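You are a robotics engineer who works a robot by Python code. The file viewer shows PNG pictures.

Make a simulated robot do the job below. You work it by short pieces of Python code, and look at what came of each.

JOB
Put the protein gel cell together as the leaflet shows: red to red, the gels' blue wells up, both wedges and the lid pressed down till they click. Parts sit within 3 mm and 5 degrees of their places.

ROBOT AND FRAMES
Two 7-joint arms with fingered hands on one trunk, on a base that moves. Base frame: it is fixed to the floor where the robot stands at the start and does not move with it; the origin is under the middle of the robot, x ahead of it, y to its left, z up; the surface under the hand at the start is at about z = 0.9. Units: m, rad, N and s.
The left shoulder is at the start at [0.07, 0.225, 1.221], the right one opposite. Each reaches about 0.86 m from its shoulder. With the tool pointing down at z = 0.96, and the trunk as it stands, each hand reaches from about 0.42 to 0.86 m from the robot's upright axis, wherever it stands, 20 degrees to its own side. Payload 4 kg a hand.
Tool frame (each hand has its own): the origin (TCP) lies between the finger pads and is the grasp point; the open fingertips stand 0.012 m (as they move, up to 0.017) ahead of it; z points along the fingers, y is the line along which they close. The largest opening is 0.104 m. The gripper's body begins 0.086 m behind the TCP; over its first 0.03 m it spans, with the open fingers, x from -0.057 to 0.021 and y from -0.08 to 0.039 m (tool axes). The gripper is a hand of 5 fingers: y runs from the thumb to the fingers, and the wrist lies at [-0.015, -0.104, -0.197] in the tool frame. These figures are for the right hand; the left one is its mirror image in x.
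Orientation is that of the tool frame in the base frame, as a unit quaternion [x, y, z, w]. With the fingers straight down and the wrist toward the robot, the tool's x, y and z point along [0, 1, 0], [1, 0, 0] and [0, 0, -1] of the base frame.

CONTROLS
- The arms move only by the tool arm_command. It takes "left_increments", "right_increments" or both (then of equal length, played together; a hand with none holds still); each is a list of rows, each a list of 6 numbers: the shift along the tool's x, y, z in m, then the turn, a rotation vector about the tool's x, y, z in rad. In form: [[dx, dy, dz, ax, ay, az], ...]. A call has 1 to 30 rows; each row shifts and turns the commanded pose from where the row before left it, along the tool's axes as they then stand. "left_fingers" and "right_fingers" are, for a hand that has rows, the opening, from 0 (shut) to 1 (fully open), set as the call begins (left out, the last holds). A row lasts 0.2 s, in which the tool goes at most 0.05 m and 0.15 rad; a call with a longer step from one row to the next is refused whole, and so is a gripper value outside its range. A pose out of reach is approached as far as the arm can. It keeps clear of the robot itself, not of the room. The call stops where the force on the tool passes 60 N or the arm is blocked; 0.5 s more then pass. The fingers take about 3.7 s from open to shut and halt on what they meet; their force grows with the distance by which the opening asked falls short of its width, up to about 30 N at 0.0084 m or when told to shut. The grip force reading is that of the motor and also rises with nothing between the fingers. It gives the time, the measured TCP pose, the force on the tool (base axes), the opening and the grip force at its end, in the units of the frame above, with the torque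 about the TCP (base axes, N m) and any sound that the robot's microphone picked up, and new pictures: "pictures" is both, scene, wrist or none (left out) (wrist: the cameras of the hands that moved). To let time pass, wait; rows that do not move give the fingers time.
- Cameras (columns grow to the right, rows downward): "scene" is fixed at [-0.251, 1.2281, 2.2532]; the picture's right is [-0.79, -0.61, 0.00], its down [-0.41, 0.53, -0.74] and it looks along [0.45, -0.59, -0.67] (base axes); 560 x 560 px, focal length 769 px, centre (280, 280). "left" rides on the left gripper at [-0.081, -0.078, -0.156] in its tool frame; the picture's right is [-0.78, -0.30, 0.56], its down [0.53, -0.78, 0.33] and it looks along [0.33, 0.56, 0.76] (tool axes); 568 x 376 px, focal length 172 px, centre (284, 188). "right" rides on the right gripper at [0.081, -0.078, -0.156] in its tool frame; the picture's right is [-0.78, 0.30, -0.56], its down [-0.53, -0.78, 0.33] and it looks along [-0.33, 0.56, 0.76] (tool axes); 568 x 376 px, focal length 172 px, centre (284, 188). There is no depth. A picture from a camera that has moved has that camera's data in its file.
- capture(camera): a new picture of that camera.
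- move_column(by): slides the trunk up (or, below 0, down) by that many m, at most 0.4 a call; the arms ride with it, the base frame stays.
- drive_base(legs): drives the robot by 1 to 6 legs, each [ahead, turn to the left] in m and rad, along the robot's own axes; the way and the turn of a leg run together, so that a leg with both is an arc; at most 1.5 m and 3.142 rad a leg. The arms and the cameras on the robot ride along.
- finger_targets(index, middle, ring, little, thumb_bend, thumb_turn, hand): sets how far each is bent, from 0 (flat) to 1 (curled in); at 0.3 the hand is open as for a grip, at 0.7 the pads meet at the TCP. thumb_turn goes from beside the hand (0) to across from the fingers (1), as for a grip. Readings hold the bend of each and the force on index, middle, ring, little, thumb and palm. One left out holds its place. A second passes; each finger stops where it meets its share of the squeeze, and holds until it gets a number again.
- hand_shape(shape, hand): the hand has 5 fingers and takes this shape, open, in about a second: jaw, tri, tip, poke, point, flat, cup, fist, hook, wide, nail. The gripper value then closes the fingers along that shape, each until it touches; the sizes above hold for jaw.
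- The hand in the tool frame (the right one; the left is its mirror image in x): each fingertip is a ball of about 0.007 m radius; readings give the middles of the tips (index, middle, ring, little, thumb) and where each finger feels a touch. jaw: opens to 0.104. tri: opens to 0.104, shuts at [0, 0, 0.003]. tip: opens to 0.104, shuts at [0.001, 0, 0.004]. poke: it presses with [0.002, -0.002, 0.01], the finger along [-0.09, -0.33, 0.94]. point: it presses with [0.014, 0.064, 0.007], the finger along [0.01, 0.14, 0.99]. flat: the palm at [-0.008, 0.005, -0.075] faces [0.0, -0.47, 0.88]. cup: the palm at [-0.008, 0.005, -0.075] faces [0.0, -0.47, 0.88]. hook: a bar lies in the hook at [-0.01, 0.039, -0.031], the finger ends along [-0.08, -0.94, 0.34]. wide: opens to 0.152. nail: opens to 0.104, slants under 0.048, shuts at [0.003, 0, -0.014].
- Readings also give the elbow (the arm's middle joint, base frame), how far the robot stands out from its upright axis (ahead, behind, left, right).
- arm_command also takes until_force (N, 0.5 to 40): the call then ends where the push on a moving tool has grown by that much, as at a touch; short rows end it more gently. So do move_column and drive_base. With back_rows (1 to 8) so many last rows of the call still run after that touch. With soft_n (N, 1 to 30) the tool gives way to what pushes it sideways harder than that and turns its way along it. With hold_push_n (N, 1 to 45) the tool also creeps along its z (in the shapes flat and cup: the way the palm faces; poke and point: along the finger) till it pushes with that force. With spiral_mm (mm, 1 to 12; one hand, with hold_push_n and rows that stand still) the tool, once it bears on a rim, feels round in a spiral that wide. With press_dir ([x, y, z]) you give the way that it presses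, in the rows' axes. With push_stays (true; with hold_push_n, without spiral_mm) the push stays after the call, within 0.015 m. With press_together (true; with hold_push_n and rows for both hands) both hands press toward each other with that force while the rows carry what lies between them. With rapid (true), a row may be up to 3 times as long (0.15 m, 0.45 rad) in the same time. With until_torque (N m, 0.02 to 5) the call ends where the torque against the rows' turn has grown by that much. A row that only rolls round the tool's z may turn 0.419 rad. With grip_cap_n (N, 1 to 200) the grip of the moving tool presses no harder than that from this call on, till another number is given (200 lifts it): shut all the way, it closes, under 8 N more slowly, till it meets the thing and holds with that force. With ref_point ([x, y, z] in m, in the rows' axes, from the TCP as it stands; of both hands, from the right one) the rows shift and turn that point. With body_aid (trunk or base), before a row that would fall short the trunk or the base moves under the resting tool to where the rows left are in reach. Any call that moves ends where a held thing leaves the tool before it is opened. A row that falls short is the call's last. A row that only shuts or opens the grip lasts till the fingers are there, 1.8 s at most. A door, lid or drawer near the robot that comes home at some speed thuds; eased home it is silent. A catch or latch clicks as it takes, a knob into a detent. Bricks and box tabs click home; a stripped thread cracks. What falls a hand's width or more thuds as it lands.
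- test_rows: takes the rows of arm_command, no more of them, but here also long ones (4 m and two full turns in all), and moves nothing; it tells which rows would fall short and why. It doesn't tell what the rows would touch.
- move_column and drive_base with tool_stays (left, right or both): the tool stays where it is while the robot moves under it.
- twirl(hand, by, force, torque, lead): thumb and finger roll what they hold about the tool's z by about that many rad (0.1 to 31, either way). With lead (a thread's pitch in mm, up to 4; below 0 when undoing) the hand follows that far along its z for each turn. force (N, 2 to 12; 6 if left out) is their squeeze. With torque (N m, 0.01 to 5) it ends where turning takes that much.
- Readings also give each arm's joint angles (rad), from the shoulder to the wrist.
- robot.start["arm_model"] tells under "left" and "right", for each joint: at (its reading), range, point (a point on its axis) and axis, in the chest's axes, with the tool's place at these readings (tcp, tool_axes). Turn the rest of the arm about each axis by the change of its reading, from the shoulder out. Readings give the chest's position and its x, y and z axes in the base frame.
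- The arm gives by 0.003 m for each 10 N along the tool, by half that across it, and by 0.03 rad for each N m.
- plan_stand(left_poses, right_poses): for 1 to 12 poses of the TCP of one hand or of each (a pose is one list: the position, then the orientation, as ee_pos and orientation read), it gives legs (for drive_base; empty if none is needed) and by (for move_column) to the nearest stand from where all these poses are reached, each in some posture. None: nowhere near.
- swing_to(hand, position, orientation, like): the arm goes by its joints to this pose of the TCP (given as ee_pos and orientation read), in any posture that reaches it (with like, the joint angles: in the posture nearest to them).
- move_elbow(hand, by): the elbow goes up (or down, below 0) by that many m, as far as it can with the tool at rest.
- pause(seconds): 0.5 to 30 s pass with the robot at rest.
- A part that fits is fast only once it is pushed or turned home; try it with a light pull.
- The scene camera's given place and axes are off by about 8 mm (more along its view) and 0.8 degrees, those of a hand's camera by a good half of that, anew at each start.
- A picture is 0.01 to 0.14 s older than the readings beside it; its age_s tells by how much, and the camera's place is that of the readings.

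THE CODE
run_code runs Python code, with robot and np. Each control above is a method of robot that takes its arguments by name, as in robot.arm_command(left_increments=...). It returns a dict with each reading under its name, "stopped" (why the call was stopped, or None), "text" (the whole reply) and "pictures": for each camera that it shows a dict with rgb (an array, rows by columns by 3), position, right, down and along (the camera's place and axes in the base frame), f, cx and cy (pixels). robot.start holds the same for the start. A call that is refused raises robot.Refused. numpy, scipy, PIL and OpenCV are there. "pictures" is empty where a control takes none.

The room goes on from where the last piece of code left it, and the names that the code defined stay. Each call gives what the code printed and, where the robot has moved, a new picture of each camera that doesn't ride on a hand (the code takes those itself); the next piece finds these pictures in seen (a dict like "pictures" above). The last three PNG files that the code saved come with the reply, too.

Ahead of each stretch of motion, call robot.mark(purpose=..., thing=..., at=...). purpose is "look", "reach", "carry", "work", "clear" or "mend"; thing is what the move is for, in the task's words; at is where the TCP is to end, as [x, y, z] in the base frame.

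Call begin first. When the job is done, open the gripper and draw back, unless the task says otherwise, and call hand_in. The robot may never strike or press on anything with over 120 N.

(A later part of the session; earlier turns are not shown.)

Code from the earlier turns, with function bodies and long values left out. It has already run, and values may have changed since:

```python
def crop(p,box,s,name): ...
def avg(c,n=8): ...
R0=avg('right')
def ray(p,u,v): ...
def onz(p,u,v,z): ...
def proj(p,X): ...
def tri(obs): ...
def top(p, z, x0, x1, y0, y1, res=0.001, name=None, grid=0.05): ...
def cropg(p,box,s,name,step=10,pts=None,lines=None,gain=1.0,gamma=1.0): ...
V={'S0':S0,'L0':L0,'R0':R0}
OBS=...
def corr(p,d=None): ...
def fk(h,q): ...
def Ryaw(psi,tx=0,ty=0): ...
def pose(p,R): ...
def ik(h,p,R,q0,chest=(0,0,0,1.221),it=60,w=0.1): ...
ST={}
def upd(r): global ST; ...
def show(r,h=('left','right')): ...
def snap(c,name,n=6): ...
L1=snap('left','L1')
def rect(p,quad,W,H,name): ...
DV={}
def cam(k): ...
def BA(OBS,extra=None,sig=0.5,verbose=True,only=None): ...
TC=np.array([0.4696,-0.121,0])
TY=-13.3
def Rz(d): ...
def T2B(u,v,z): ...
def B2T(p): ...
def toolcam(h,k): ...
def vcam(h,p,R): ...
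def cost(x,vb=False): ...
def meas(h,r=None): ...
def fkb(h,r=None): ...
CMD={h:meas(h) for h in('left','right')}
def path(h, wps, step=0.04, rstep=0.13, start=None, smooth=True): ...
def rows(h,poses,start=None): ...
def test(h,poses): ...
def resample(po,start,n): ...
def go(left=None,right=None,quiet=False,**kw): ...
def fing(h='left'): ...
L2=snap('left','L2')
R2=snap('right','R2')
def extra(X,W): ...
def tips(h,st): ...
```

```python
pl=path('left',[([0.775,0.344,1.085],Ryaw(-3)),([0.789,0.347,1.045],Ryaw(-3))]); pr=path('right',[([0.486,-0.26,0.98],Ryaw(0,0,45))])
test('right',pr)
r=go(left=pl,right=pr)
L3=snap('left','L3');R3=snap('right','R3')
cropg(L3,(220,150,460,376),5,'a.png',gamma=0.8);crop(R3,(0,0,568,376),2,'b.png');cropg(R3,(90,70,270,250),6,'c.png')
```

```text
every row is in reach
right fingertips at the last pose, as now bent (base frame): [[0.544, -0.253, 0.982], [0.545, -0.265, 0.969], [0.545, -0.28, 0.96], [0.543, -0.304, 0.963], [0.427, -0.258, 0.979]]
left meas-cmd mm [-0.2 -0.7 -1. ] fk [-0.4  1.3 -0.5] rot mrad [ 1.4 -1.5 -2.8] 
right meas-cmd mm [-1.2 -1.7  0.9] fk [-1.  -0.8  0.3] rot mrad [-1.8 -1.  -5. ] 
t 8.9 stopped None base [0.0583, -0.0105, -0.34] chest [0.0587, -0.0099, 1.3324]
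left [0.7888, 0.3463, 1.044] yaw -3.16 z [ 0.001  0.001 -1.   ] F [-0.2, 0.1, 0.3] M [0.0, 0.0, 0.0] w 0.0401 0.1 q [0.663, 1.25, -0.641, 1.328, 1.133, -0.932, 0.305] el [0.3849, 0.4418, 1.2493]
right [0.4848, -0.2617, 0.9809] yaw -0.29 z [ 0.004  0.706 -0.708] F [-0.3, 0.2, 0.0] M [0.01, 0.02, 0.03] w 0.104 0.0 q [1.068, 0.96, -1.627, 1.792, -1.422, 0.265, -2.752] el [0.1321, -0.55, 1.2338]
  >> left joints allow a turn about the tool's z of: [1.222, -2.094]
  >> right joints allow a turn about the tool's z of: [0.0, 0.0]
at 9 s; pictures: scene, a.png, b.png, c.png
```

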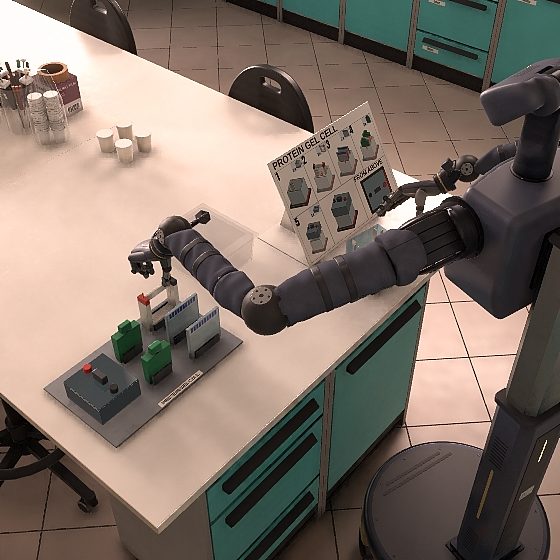

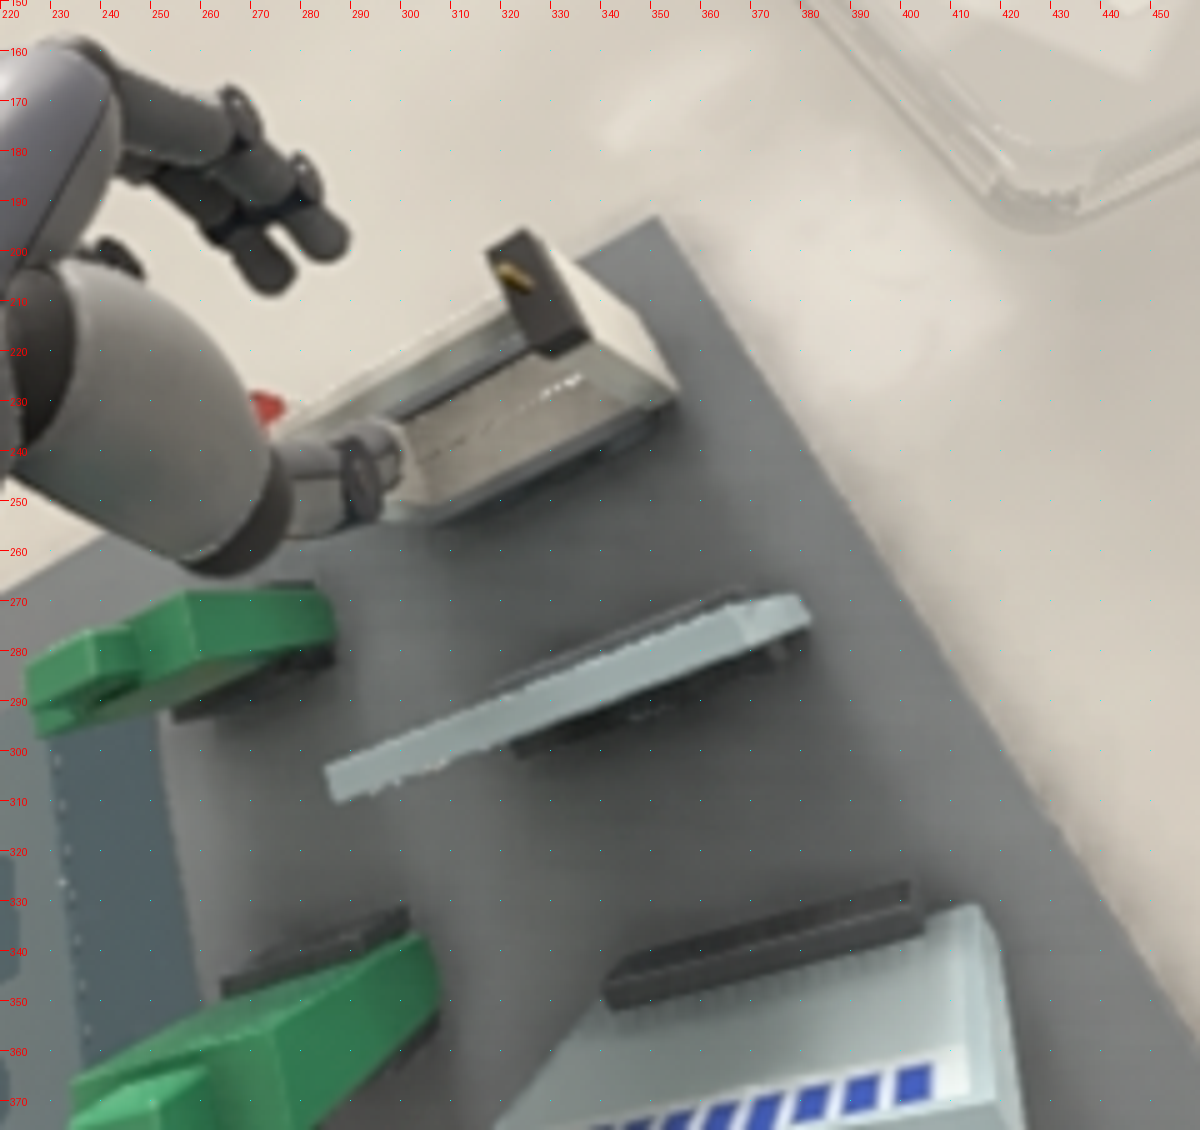

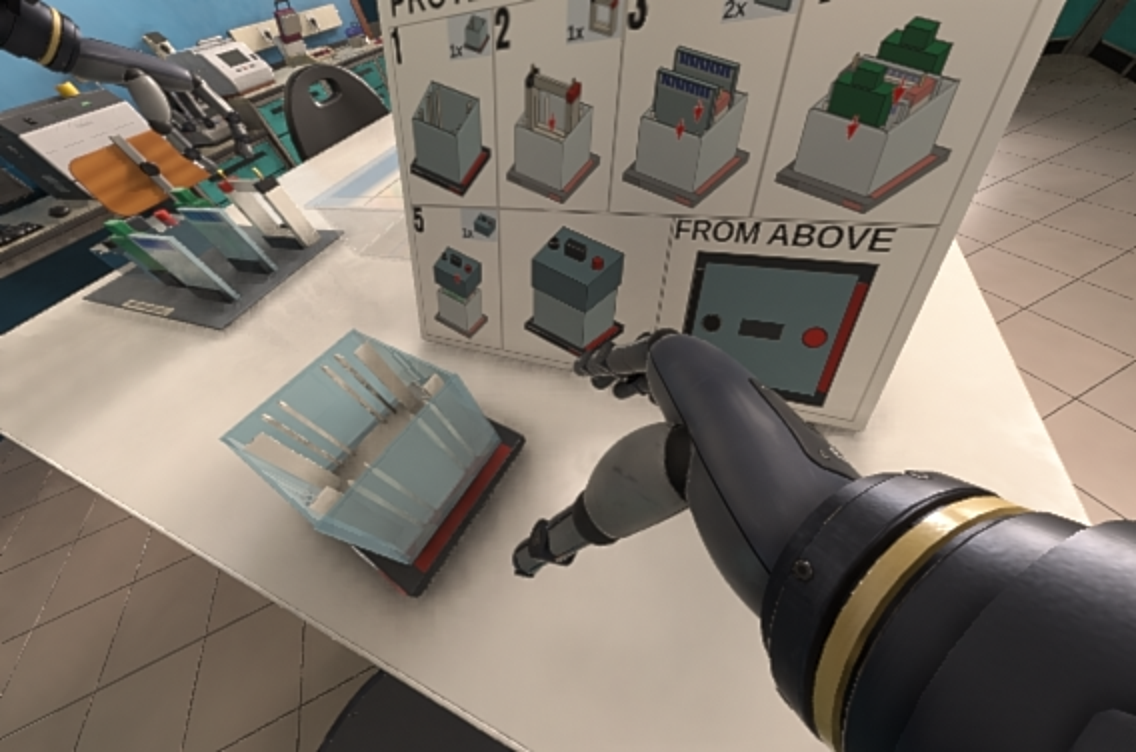

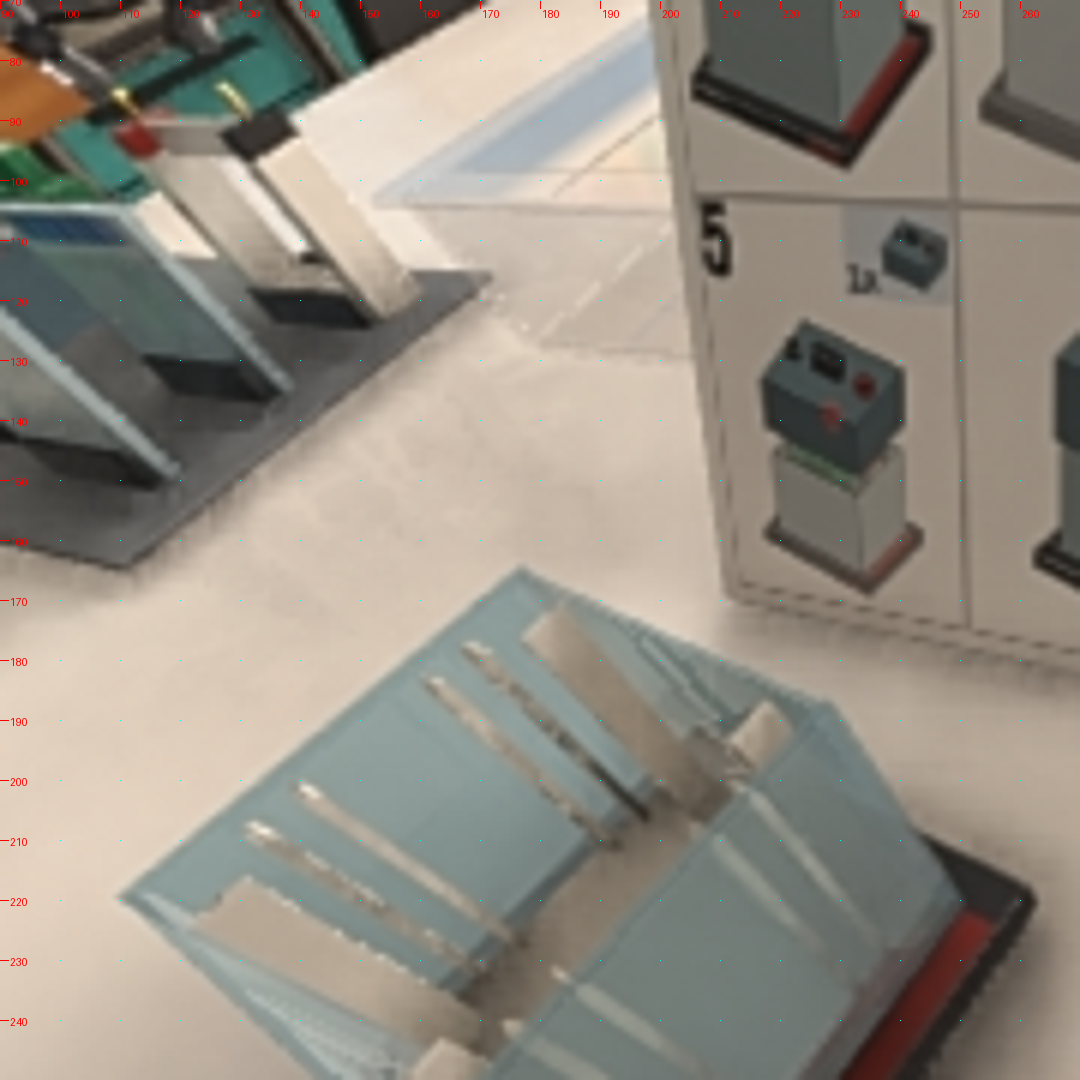

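```python
def blob(k,uv,rad,kind):
    a=V[k]['rgb'].astype(float); u,v=uv
    for it in range(3):
        yy,xx=np.mgrid[0:a.shape[0],0:a.shape[1]]+0.5; m=np.hypot(xx-u,yy-v)<rad
        s={'red':a[...,0]-a[...,1],'dark':-a.mean(-1),'gold':(a[...,0]+a[...,1])/2-a[...,2]}[kind]
        lo=np.percentile(s[m],25); hi=np.percentile(s[m],95); w=np.clip((s-lo)/(hi-lo)-0.3,0,0.4)*m
        u,v=(w*xx).sum()/w.sum(),(w*yy).sum()/w.sum()
    return (round(u,2),round(v,2))
OBS['dotR']={k:blob(k,uv,rd,'red') for k,uv,rd in [('R3',(407.3,168.7),8),('R0',(325.7,291.7),3.5),('S0',(384.8,184.3),3.5),('L1',(485.3,46),5)]}
OBS['dotB']={k:blob(k,uv,rd,'dark') for k,uv,rd in [('R3',(355.7,161.5),6),('R0',(309.7,282.2),3.5),('S0',(370.5,195),3.2),('L1',(464,67),4)]}
print(OBS['dotR'],OBS['dotB'])
OBS['rimFL']['R3']=(176.8,164.2);OBS['rimNL']['R3']=(109.3,219.5);OBS['rimFR']['R3']=(228.6,187);OBS['baseFR']['R3']=(262,218.3)
OBS['trayNR']['R3']=(110.5,164);OBS['trayFR']['R3']=(171.7,115);OBS['trayNL']['R3']=(41,148.8);OBS['pinB']['R3']=(126.8,83.8);OBS['pinR']['R3']=(109.3,84.7)
OBS['trayFR']['L3']=(351.5,192.7);OBS['pinB']['L3']=(320.8,203.6);OBS['g2R']['L3']=(368,274.7);OBS['g2L']['L3']=(286,307)
del OBS['pinR']['L2']; del OBS['leafBL']
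OBS['g1R']['L1']=(306,226);OBS['g2R']['L1']=(294,211.3);OBS['trayFR']['L1']=(294.3,193.5)
TIP=[('L2',0,(284.6,197.2)),('L2',1,(273.9,203.8)),('L1',0,(276,178.7)),('L1',1,(266.8,185)),('L1',2,(256,190)),('R2',0,(290.3,183)),('R2',1,(301,189.3)),('R2',2,(311.8,194.2))]
MOUNT={'left':(np.array([-0.081,-0.078,-0.156]),np.array([[-0.7767,-0.2965,0.5557],[0.5348,-0.7768,0.3325],[0.333,0.5555,0.762]]).T)}
U,_,Vt=np.linalg.svd(MOUNT['left'][1]); MOUNT['left']=(MOUNT['left'][0],U@Vt)
Mx=np.diag([-1,1,1.]); MOUNT['right']=(Mx@MOUNT['left'][0],Mx@MOUNT['left'][1]@Mx)
def toolof(k):
    c=corr(V[k],np.zeros(6)); t,M=MOUNT[c['cam']]; R=np.stack([c['right'],c['down'],c['along']],1)@M.T
    return c['position']-R@t,R
def tipsk(k): p,R=toolof(k); return p+np.array(V[k]['st'][V[k]['cam']+'_fingertips'])@R.T
TP={k:tipsk(k) for k,_,_ in TIP}
def extra2(X,W):
    return extra(X,W)+[(proj(W[k],TP[k][i])-uv)/2.0 for k,i,uv in TIP]
X=BA(OBS,extra2)
for k in ['L2','L3','R2','R3']: print(k,toolof(k)[0].round(4),DV[k].round(4))
cropg(R3,(100,155,270,305),7,'a.png');cropg(R3,(40,20,180,170),7,'b.png',pts=proj(cam('R3'),tipsk('L3')),gamma=0.7);crop(R3,(290,0,490,115),6,'c.png')
```

```text
{'R3': (np.float64(407.37), np.float64(168.8)), 'R0': (np.float64(326.16), np.float64(292.28)), 'S0': (np.float64(384.96), np.float64(184.61)), 'L1': (np.float64(485.77), np.float64(46.46))} {'R3': (np.float64(355.81), np.float64(161.49)), 'R0': (np.float64(309.48), np.float64(281.28)), 'S0': (np.float64(370.45), np.float64(195.15)), 'L1': (np.float64(463.98), np.float64(67.42))}
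scene [-0.002   0.003  -0.0058 -0.0076  0.0041  0.0087] [0.0049 0.0052 0.0051 0.0027 0.0026 0.0027]
left [ 0.0011  0.0004 -0.0088  0.0018  0.0005 -0.0036] [0.0012 0.0011 0.002  0.0024 0.0025 0.0023]
right [-0.0009 -0.0067 -0.0091  0.0006  0.0024  0.0046] [0.0013 0.0014 0.002  0.0023 0.0024 0.0023]
trayNR [0.5823 0.2849 0.9075] [0.0016 0.0011 0.0019] {'S0': [-0.2, 0.3], 'R0': [0.3, 0.3], 'L0': [-0.0, 0.1], 'L1': [0.6, -0.6], 'L2': [-0.4, 0.0], 'R3': [-0.6, -0.0]}
trayFR [0.8289 0.2719 0.9072] [0.0019 0.0012 0.002 ] {'R0': [0.1, 0.0], 'L0': [0.2, -0.1], 'L2': [-0.4, -0.1], 'R2': [-0.9, -0.2], 'R3': [0.5, 0.4], 'L3': [0.2, -0.1], 'L1': [-0.0, -0.3]}
pinR [0.7907 0.3917 1.0283] [0.0019 0.0014 0.0019] {'S0': [0.1, 0.2], 'R0': [0.3, -0.1], 'L0': [-0.1, 0.0], 'R3': [-0.8, -0.3]}
pinB [0.7862 0.3042 1.0284] [0.0018 0.0011 0.0019] {'S0': [0.1, -0.1], 'R0': [0.1, -0.1], 'L0': [-0.0, -0.4], 'L2': [0.2, 0.9], 'R2': [0.5, 0.0], 'R3': [-0.2, 0.0], 'L3': [-0.3, 0.2]}
g1R [0.6385 0.3058 1.0084] [0.0016 0.0011 0.0019] {'S0': [-0.7, -0.5], 'R0': [-0.5, 0.1], 'L0': [0.2, -0.7], 'L2': [0.3, 0.0], 'L1': [-0.2, -0.5]}
g1L [0.6424 0.4052 1.009 ] [0.0017 0.0014 0.0019] {'S0': [0.2, 0.1], 'L0': [-0.1, 0.8], 'L2': [0.1, -0.4]}
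g2R [0.7072 0.3026 1.0089] [0.0016 0.0011 0.0019] {'S0': [-0.2, 0.0], 'R0': [-0.4, 0.2], 'L0': [-0.0, -0.1], 'L2': [0.5, 0.2], 'L3': [-0.1, -0.3], 'L1': [-0.1, -0.3]}
g2L [0.712  0.4023 1.009 ] [0.0017 0.0014 0.0019] {'S0': [-0.4, 0.2], 'R0': [0.1, -0.1], 'L3': [0.2, 0.1]}
trayNL [0.6029 0.6797 0.9075] [0.0021 0.002  0.0021] {'S0': [0.4, -0.2], 'L0': [-1.0, 1.0], 'L2': [-0.2, 0.0], 'R3': [0.7, 0.1]}
baseFL [ 0.548  -0.0678  0.9121] [0.0016 0.0012 0.0025] {'R0': [0.1, 0.5], 'L0': [-0.5, -0.1], 'R1': [0.1, -0.0], 'L1': [0.1, -0.0]}
baseNL [ 0.4223 -0.0374  0.9153] [0.0016 0.0012 0.0024] {'R0': [-0.6, -0.5], 'L0': [0.5, -0.0], 'R1': [0.0, -0.2]}
baseFR [ 0.5155 -0.2016  0.912 ] [0.0016 0.0013 0.0022] {'R0': [-0.3, -0.2], 'R1': [0.1, 0.2], 'R2': [0.2, 0.1], 'R3': [-0.1, -0.1]}
baseNR [ 0.3893 -0.1703  0.9141] [0.0017 0.0014 0.003 ] {'R1': [-0.5, -0.2], 'L1': [0.3, 0.1], 'R2': [0.3, -0.1]}
rimFR [ 0.506  -0.1853  1.0041] [0.0015 0.0012 0.0016] {'R0': [0.3, 0.2], 'L1': [-0.2, 0.2], 'S0': [0.3, -0.1], 'R2': [0.5, -0.3], 'R3': [0.2, 0.2]}
rimNR [ 0.4053 -0.1608  1.0041] [0.0016 0.0012 0.0016] {'R1': [-0.5, 0.4], 'L1': [0.1, -0.0], 'S0': [0.0, 0.0], 'R2': [-0.1, -0.5]}
rimNL [ 0.4314 -0.0535  1.0041] [0.0015 0.0011 0.0016] {'R1': [0.4, -0.0], 'R0': [0.2, -0.5], 'R2': [-0.5, 0.5], 'R3': [0.2, -0.0]}
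leafTL [ 0.7598 -0.0448  1.164 ] [0.0019 0.0011 0.0018] {'S0': [0.4, 0.1], 'R0': [-0.0, -0.3], 'R1': [0.1, -0.2], 'L1': [0.4, 0.3], 'R2': [-0.0, -0.1]}
rimFL [ 0.5322 -0.0781  1.0041] [0.0014 0.0011 0.0016] {'R2': [-0.3, 0.3], 'L1': [0.0, -0.1], 'R3': [-0.1, -0.0]}
dotR [ 0.6114 -0.403   0.9617] [0.0019 0.0018 0.0021] {'R3': [-0.0, -0.0], 'R0': [-0.1, -0.1], 'S0': [0.2, -0.1], 'L1': [-0.0, -0.0]}
dotB [ 0.6187 -0.3349  0.9602] [0.0018 0.0015 0.002 ] {'R3': [-0.0, 0.0], 'R0': [0.6, 0.6], 'S0': [-0.1, 0.0], 'L1': [-0.3, 0.2]}
L2 [0.7005 0.324  1.1498] [ 0.0002  0.0006  0.0001 -0.0011 -0.0003  0.0008]
L3 [0.7891 0.3467 1.0442] [ 0.     -0.0002  0.0003  0.0004  0.0001 -0.0006]
R2 [ 0.533  -0.1993  1.081 ] [ 0.0001 -0.0002 -0.0002  0.0003 -0.0005 -0.0005]
R3 [ 0.4837 -0.2612  0.9804] [-0.      0.0002 -0.      0.0003 -0.0002 -0.001 ]
at 9 s; pictures: a.png, b.png, c.png
```

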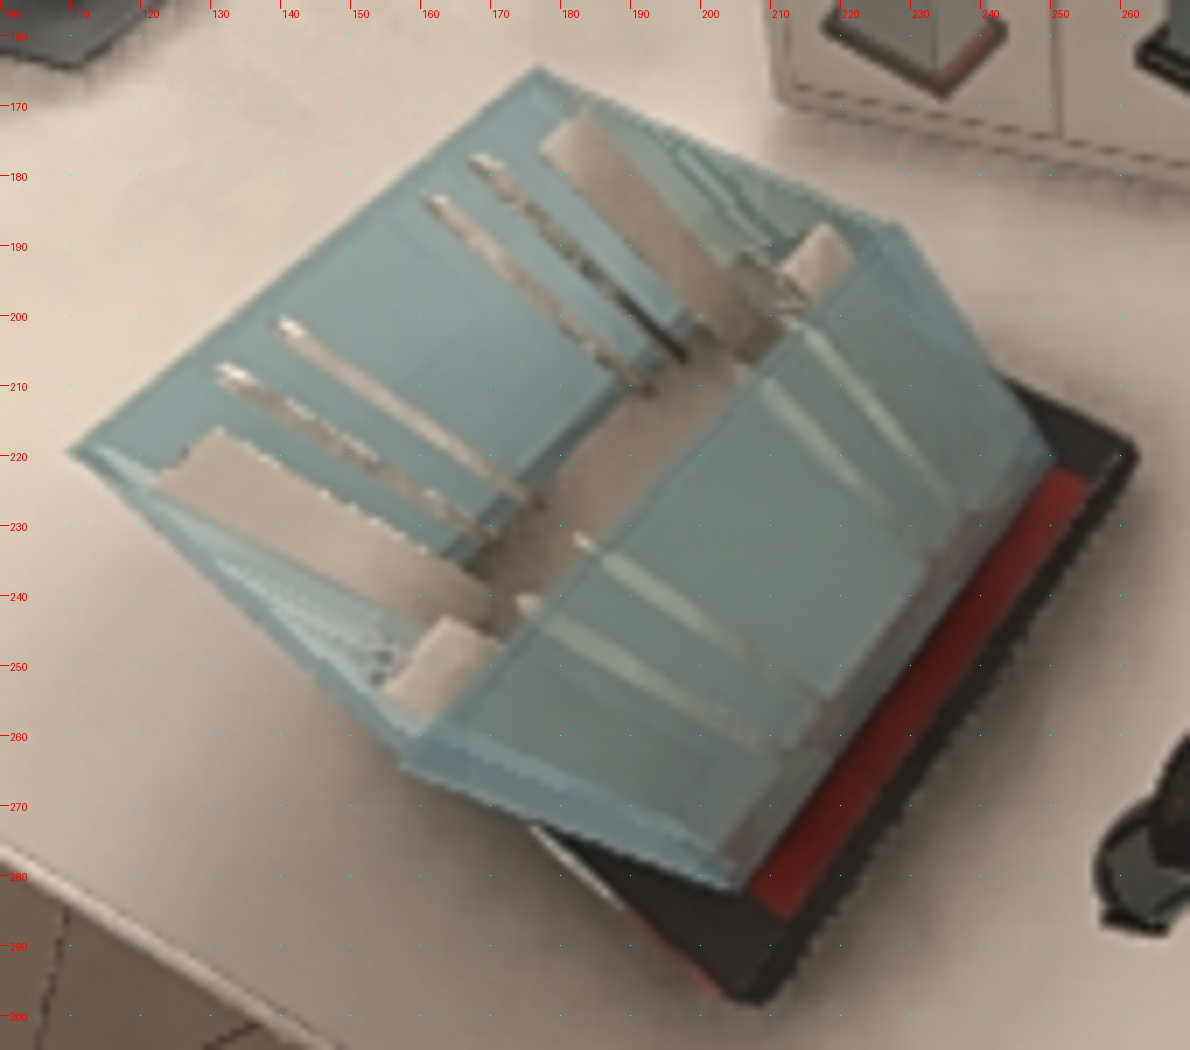

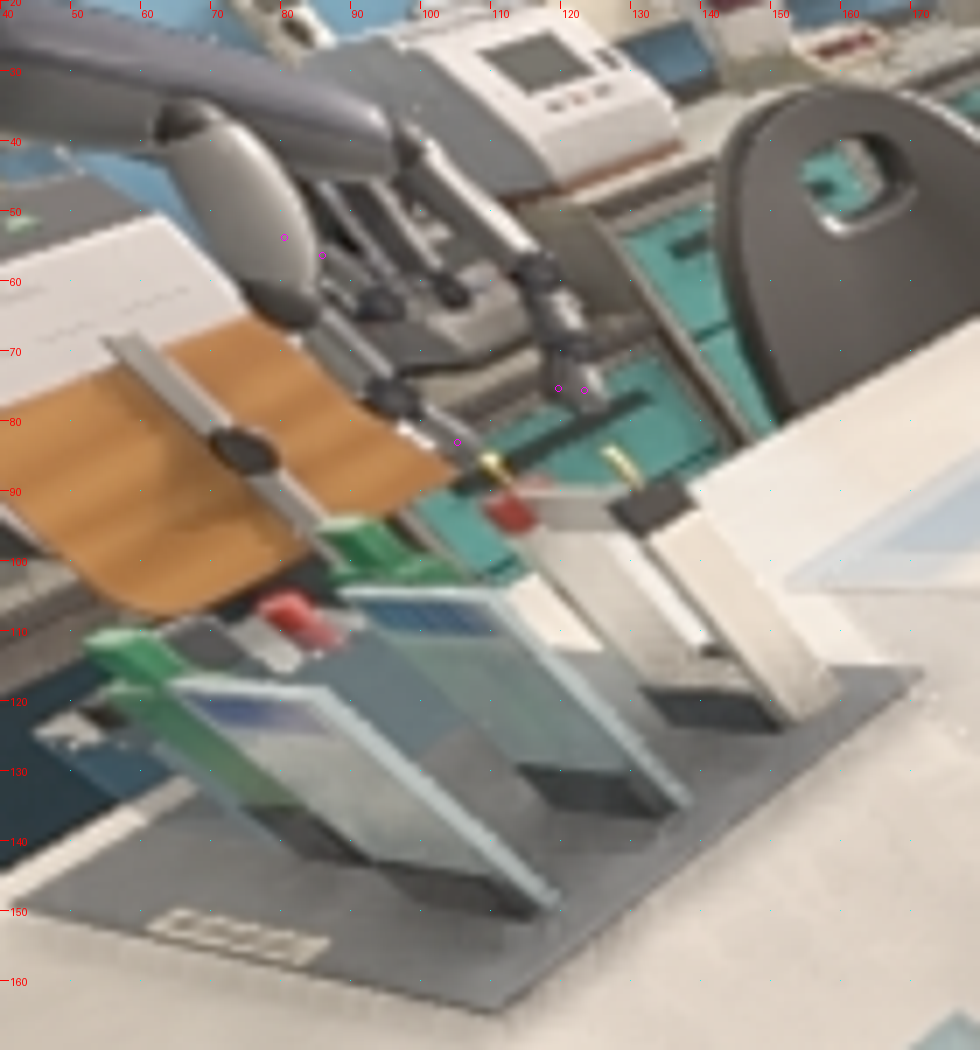

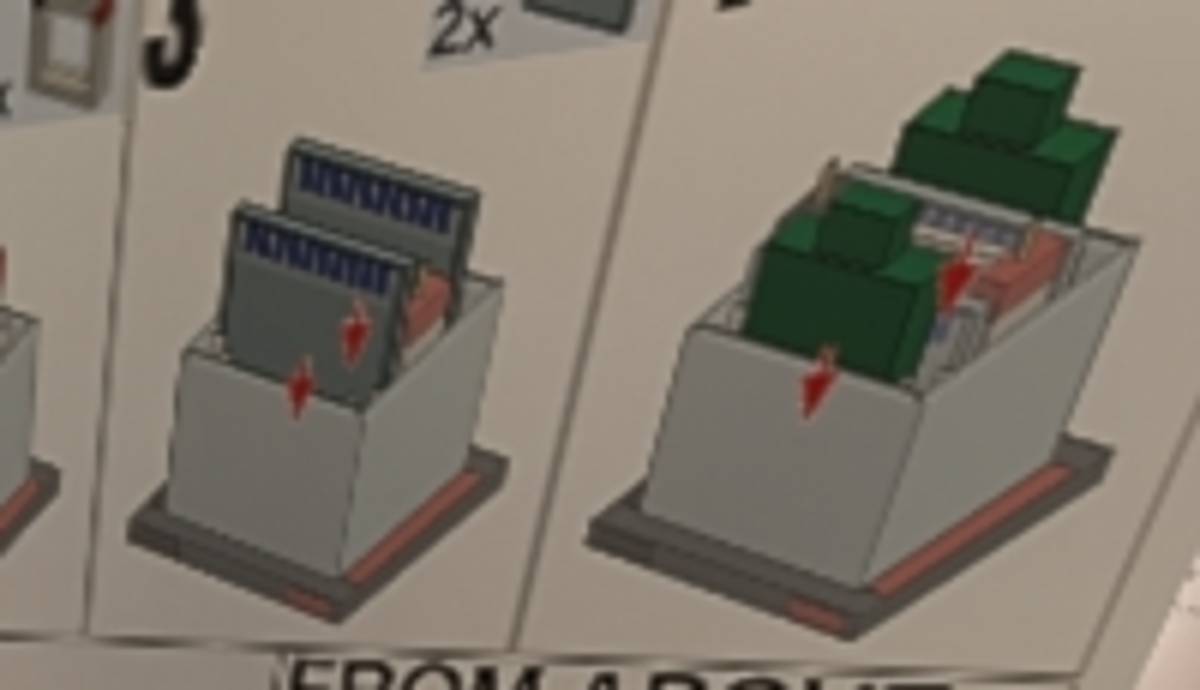

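```python
OBS['rimNR']['R3']=(156.6,264.7)
X=BA(OBS,extra2,only=['rimFL','rimNR','pinR','pinB'])
def settank(X):
    global TC,TY,ZR
    c=(X['rimFL']+X['rimFR']+X['rimNL']+X['rimNR'])/4; ZR=c[2]; TC=np.array([c[0],c[1],0])
    a=X['rimFL']+X['rimFR']-X['rimNL']-X['rimNR']; b=X['rimFL']+X['rimNL']-X['rimFR']-X['rimNR']
    TY=np.degrees(np.arctan2(a[1],a[0])+np.arctan2(-b[0],b[1]))/2; print(TC,TY,ZR,np.linalg.norm(a)/2,np.linalg.norm(b)/2)
settank(X)
for nm,o in {'ribL+2':{'R2':(181.5,241.3),'R3':(168.5,177.7)},'ribL+1':{'R2':(175.5,249),'R3':(162,183.5)},'ribL-1':{'R2':(155,276),'R3':(140.5,201)},'ribL-2':{'R2':(148.3,286),'R3':(132.5,208)},
 'ribR+2':{'R2':(245.5,272),'R3':(213.3,200.7)},'ribR+1':{'R2':(242,280.5),'R3':(206.5,208)},'ribR-1':{'R2':(228.5,310),'R3':(184,232.7)},'ribR-2':{'R2':(223,321.5),'R3':(175.7,241.5)},
 'plFL':{'R2':(192.5,240.5),'R3':(177.3,176)},'plFLw':{'R2':(198,233),'R3':(183.5,171)},'plNL':{'R2':(152.5,297.3),'R3':(131,216.5)},'plNLw':{'R2':(144.3,309.7),'R3':(122,224)},'plFR':{'R2':(241.5,264),'R3':(211.5,193.3)},'plFRw':{'R2':(245.5,255),'R3':(217.7,187)},'plNR':{'R2':(211.5,325.5),'R3':(163.7,243.3)},'plNRw':{'R2':(205.7,338),'R3':(155,253.3)}}.items():
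    Xp,e=tri([(cam(k),*uv) for k,uv in o.items()]); print(nm,(B2T(Xp)*1000).round(1),e)
def box(c,hs):
    c=np.array(c,float);hs=np.array(hs,float); E=[]
    for ax in range(3):
        o=[i for i in range(3) if i!=ax]
        for s1 in(-1,1):
            for s2 in(-1,1):
                a=np.zeros(3);a[o[0]]=s1;a[o[1]]=s2;b=a.copy();a[ax]=-1;b[ax]=1;E.append([c+a*hs,c+b*hs])
    return np.array(E)
def wire(k,E,p,R,col=(255,255,0,150)):
    uv=proj(cam(k),E@R.T+p); return [(tuple(a),tuple(b),col) for a,b in uv]
# core, origin at bottom middle
def coreE(w=0.05,t=0.015,H=0.108,pin=0.12,bar=(0.003,0.092,0.108)):
    return np.concatenate([box([0,s*(w-0.006),H/2],[t,0.006,H/2]) for s in(-1,1)]+[box([0,0,(bar[1]+bar[2])/2],[bar[0],w-0.012,(bar[2]-bar[1])/2])]+[np.array([[[0,s*0.044,H],[0,s*0.044,pin]]]) for s in(-1,1)])
pc=(X['pinR']+X['pinB'])/2-[0,0,0.12]; d=X['pinR']-X['pinB']; yc=np.degrees(np.arctan2(-d[0],d[1])); print(pc,yc)
E=coreE()
cropg(R0,(45,35,140,130),11,'a.png',lines=wire('R0',E,pc,Rz(yc)));cropg(L3,(260,185,370,265),10,'b.png',lines=wire('L3',E,pc,Rz(yc)));cropg(R2,(0,25,110,115),10,'c.png',lines=wire('R2',E,pc,Rz(yc)))
```

```text
scene [-0.0019  0.0029 -0.0058 -0.0075  0.0042  0.0088] [0.0049 0.0051 0.0051 0.0027 0.0026 0.0027]
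left [ 0.0011  0.0004 -0.0092  0.0018  0.0004 -0.0036] [0.0012 0.0011 0.0019 0.0024 0.0025 0.0023]
right [-0.0007 -0.0065 -0.0092  0.0007  0.002   0.0048] [0.0013 0.0014 0.002  0.0022 0.0024 0.0023]
pinR [0.7905 0.3916 1.0287] [0.0019 0.0014 0.0018] {'S0': [0.1, 0.2], 'R0': [0.3, -0.1], 'L0': [-0.1, 0.0], 'R3': [-0.8, -0.3]}
pinB [0.786  0.3041 1.0287] [0.0018 0.0011 0.0018] {'S0': [0.1, -0.2], 'R0': [0.1, -0.1], 'L0': [-0.0, -0.4], 'L2': [0.2, 0.8], 'R2': [0.5, 0.1], 'R3': [-0.2, 0.0], 'L3': [-0.3, 0.2]}
rimNR [ 0.405  -0.1606  1.0046] [0.0016 0.0012 0.0016] {'R1': [-0.7, 0.6], 'L1': [0.1, 0.0], 'S0': [0.0, 0.1], 'R2': [-0.3, -0.4], 'R3': [0.7, 0.1]}
rimFL [ 0.5321 -0.0783  1.0044] [0.0014 0.0011 0.0016] {'R2': [-0.1, 0.2], 'L1': [0.0, -0.2], 'R3': [-0.1, -0.1]}
[ 0.46853533 -0.11947325  0.        ] -13.800581928201483 1.004483368721546 0.10377534447407444 0.11022169041949301
ribL+2 [ 29.2  50.  999.3] [[-0.0, 0.0], [0.0, -0.0]]
ribL+1 [ 17.9  50.6 998.5] [[-0.1, 0.2], [0.1, -0.1]]
ribL-1 [-16.5  50.9 999.1] [[0.3, -0.3], [-0.3, 0.2]]
ribL-2 [-28.   50.3 999.2] [[0.0, -0.0], [-0.0, 0.0]]
ribR+2 [ 28.8 -47.3 999.9] [[0.2, -0.3], [-0.3, 0.3]]
ribR+1 [  17.6  -47.7 1000.4] [[0.0, -0.1], [-0.1, 0.1]]
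ribR-1 [ -16.9  -47.8 1000.1] [[-0.0, 0.0], [0.0, -0.0]]
ribR-2 [ -28.4  -47.6 1000.1] [[0.2, -0.3], [-0.3, 0.3]]
plFL [  36.4   37.8 1000.2] [[0.3, -0.4], [-0.4, 0.3]]
plFLw [ 47.9  37.6 999.9] [[0.2, -0.2], [-0.2, 0.1]]
plNL [-35.8  38.4 999.2] [[-0.2, 0.3], [0.2, -0.2]]
plNLw [ -47.7   37.7 1000. ] [[0.0, -0.1], [-0.0, 0.0]]
plFR [  35.7  -37.6 1001.1] [[0.3, -0.4], [-0.3, 0.3]]
plFRw [  47.8  -36.9 1000.2] [[-0.0, 0.0], [0.0, -0.0]]
plNR [ -36.   -37.4 1000.9] [[0.1, -0.1], [-0.1, 0.1]]
plNRw [ -47.6  -37.7 1000.4] [[0.1, -0.3], [-0.2, 0.2]]
[0.78820487 0.34785188 0.90870484] -2.9462277899699623
at 9 s; pictures: a.png, b.png, c.png
```

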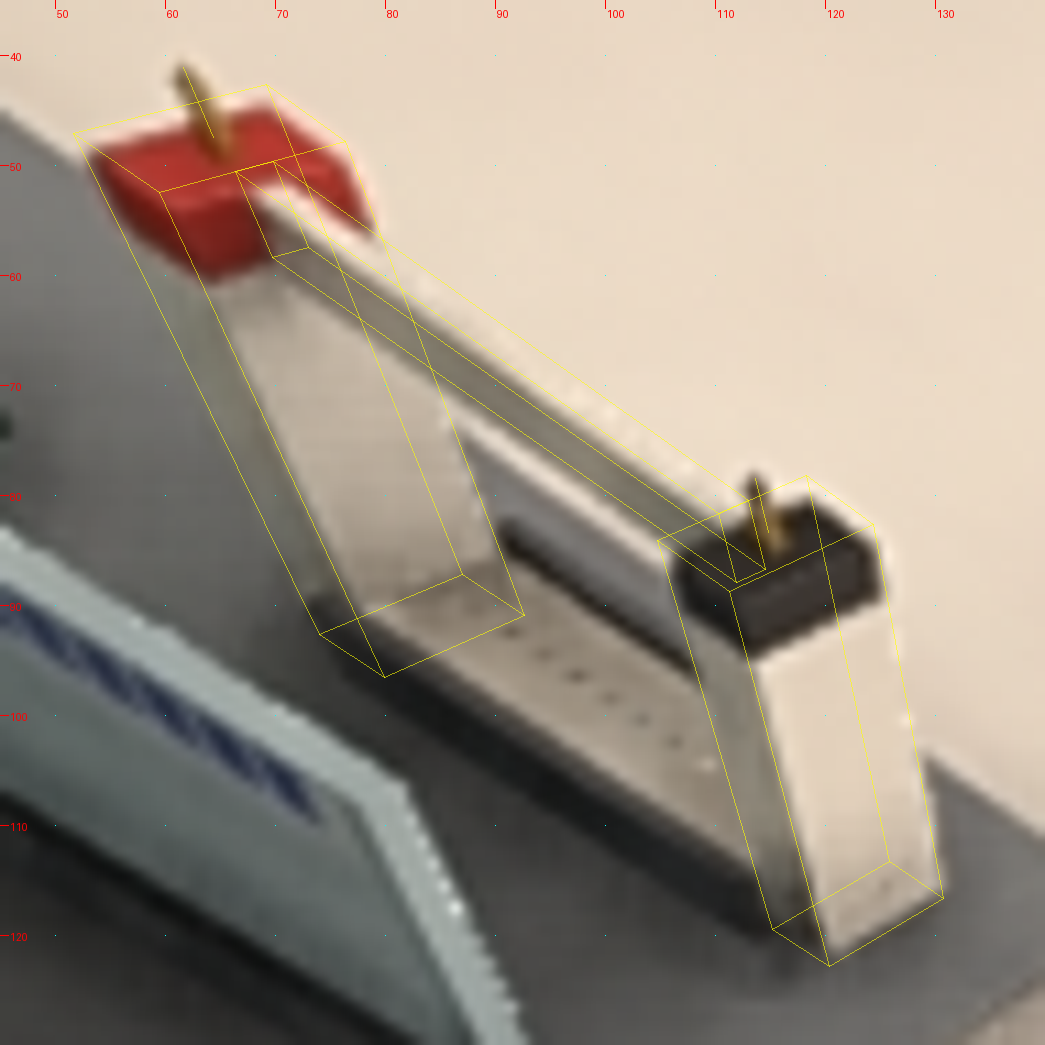

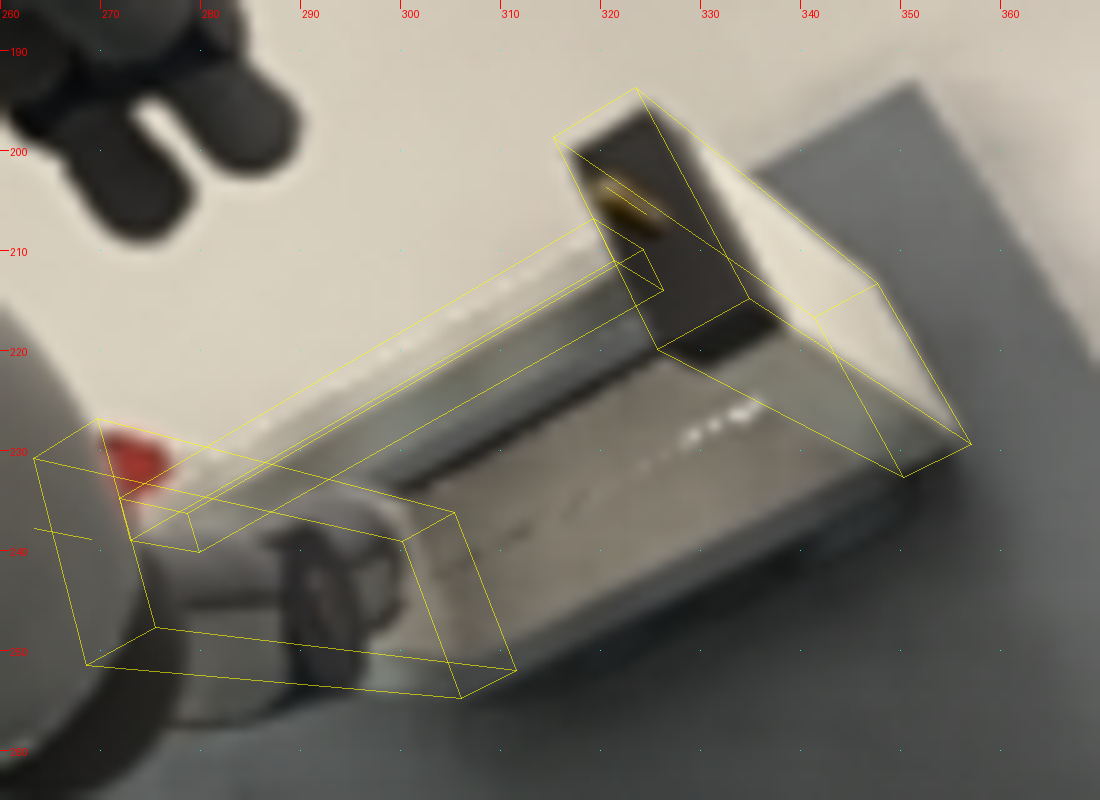

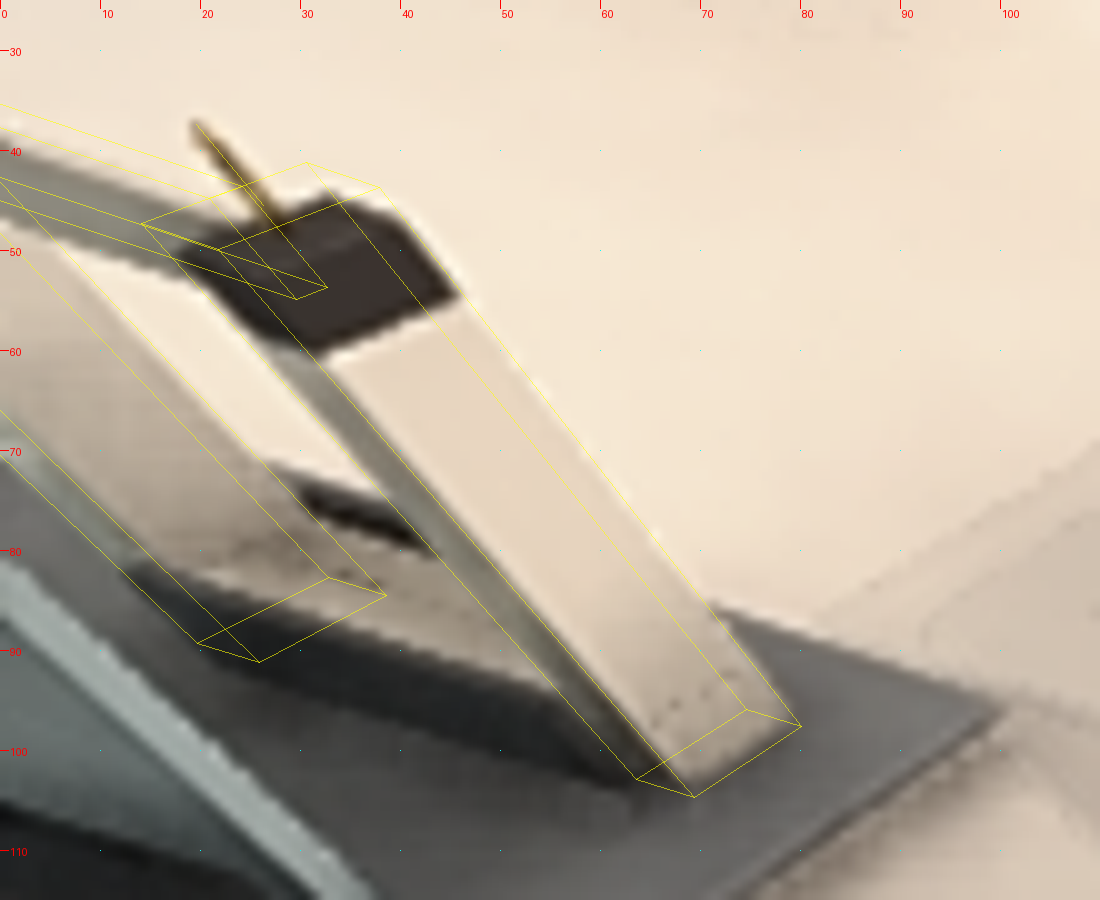

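```python
def sync(k): CMD[V[k]['cam']]=toolof(k)
def hold(h,n=1): return [CMD[h]]*n
sync('L3');sync('R3')
r=go(left=path('left',[([0.7882,0.3479,1.010],Ryaw(-2.9))],step=0.02),left_fingers=0.25)
r=go(left=hold('left',1),left_fingers=0.0,grip_cap_n=18); fing()
L4=snap('left','L4');R4=snap('right','R4')
E=coreE(H=0.105,bar=(0.004,0.093,0.105)); pc[2]=0.908
cropg(L4,(250,180,390,300),8,'a.png',lines=wire('L4',E,pc,Rz(yc)),gamma=0.8);cropg(R4,(70,50,180,140),9,'b.png',pts=proj(cam('R4'),tipsk('L4')),gamma=0.8)
```

```text
left meas-cmd mm [-0.2  1.3 -0.5] fk [ 1.7  0.5 -0.2] rot mrad [-2.8  0.1  2.5] 
t 9.8 stopped None base [0.0583, -0.0105, -0.34] chest [0.0602, -0.0103, 1.3328]
left [0.788, 0.3492, 1.0095] yaw -2.75 z [-0.    -0.003 -1.   ] F [0.3, -0.5, -0.1] M [-0.01, -0.01, 0.02] w 0.0282 14.3 q [0.613, 1.218, -0.653, 1.29, 1.11, -0.859, 0.316] el [0.3836, 0.4376, 1.2376]
  >> left joints allow a turn about the tool's z of: [1.047, -2.094]
left meas-cmd mm [-0.5  0.8 -0.4] fk [ 1.6 -0.5 -0.7] rot mrad [-2.9 -2.8  2.5] 
t 11.7 stopped None base [0.0583, -0.0105, -0.34] chest [0.0603, -0.0104, 1.3328]
left [0.7877, 0.3487, 1.0096] yaw -2.75 z [ 0.003 -0.003 -1.   ] F [0.8, 0.3, 0.8] M [-0.02, -0.03, 0.01] w 0.0001 17.8 q [0.611, 1.218, -0.653, 1.293, 1.108, -0.857, 0.319] el [0.3862, 0.4361, 1.24]
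  >> left joints allow a turn about the tool's z of: [1.047, -2.094]
left_shape tri
left_bend [0.69, 0.7, 0.99, 1.0, 0.69, 1.0]
left_finger forces [9.8, 8.3, 0.0, 0.0, 17.5, 0.1]
left_fingertips [[-0.0077, 0.0062, 0.0051], [0.0078, 0.0075, 0.0029], [0.0247, -0.0075, -0.0613], [0.0358, -0.008, -0.0668], [0.001, -0.0092, 0.0033]]
left_touch [[-0.0088, 0.0027, 0.0053], [0.0087, 0.0018, 0.0031], None, None, [0.0, -0.0041, 0.0034]]
at 12 s; pictures: scene, a.png, b.png
```

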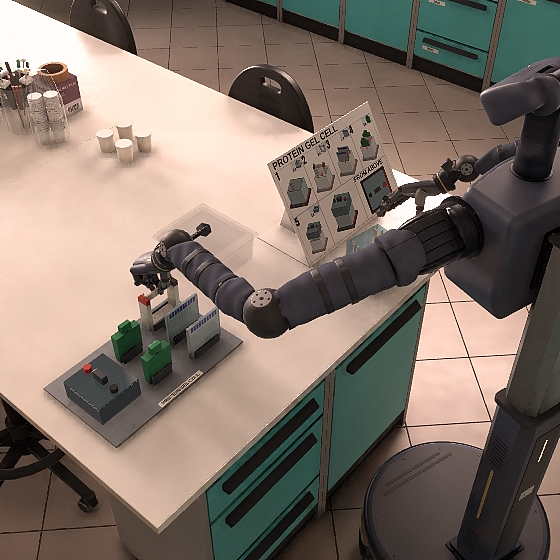

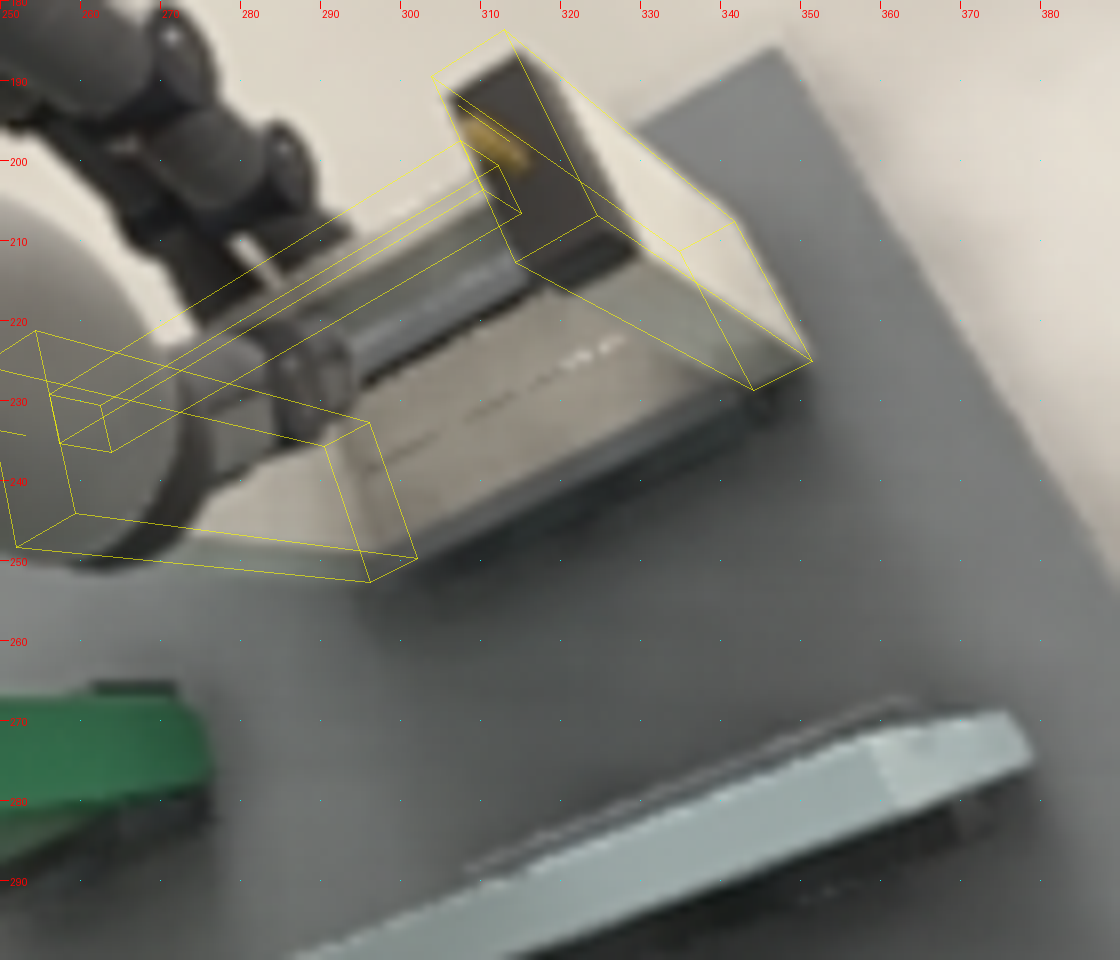

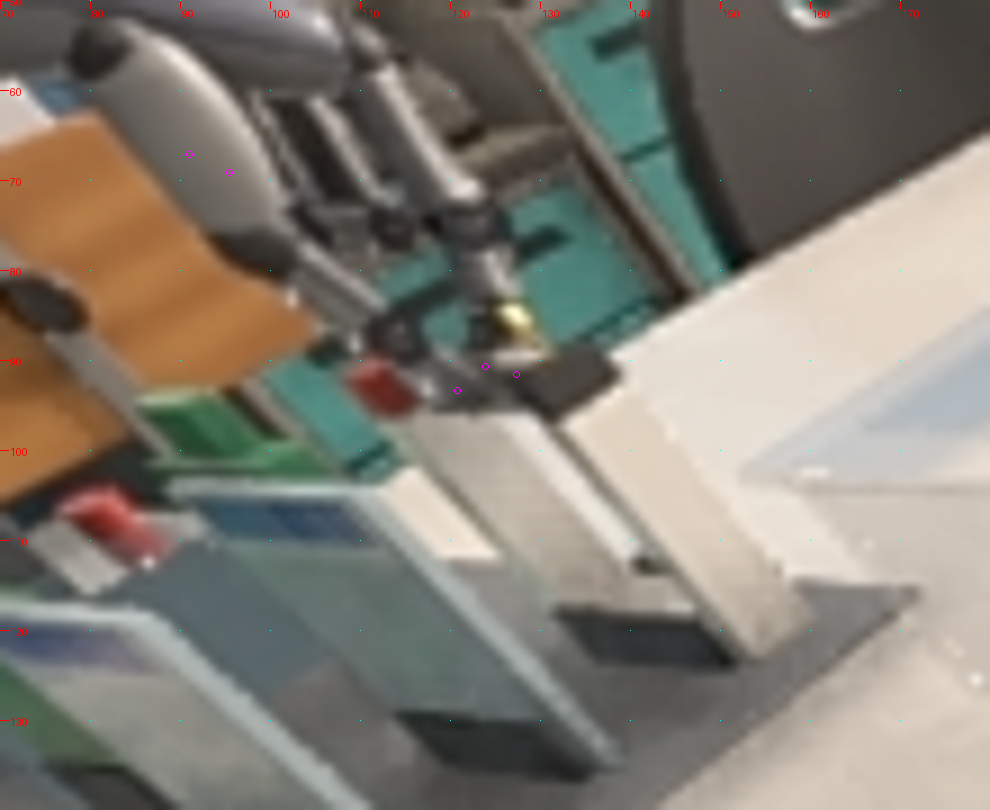

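```python
p0=CMD['left'][0]; psiT=TY-180
pend=T2B(0,0,1.128)
wps=[(p0+[0,0,0.03],Ryaw(-2.9)),(p0+[0,-0.003,0.115],Ryaw(-2.9)),([0.75,0.29,1.15],Ryaw(-25)),([0.65,0.15,1.15],Ryaw(-85)),([0.54,-0.01,1.15],Ryaw(-150)),(pend+[0.012,0.018,0.012],Ryaw(-185)),(pend,Ryaw(psiT))]
pl=path('left',wps,step=0.035,rstep=0.14); print(len(pl)); test('left',pl)
r=robot.test_rows(left_increments=rows('left',pl+[(T2B(0,0,1.01),Ryaw(psiT))])); print(r['text'])
```

```text
28
every row is in reach
left fingertips at the last pose, as now bent (base frame): [[0.465, -0.111, 1.124], [0.46, -0.126, 1.126], [0.47, -0.146, 1.19], [0.468, -0.157, 1.196], [0.478, -0.122, 1.126]]
every row is in reach
left fingertips at the last pose, as now bent (base frame): [[0.465, -0.111, 1.006], [0.46, -0.126, 1.008], [0.47, -0.146, 1.072], [0.468, -0.157, 1.078], [0.478, -0.122, 1.008]]
at 12 s; pictures: scene
```

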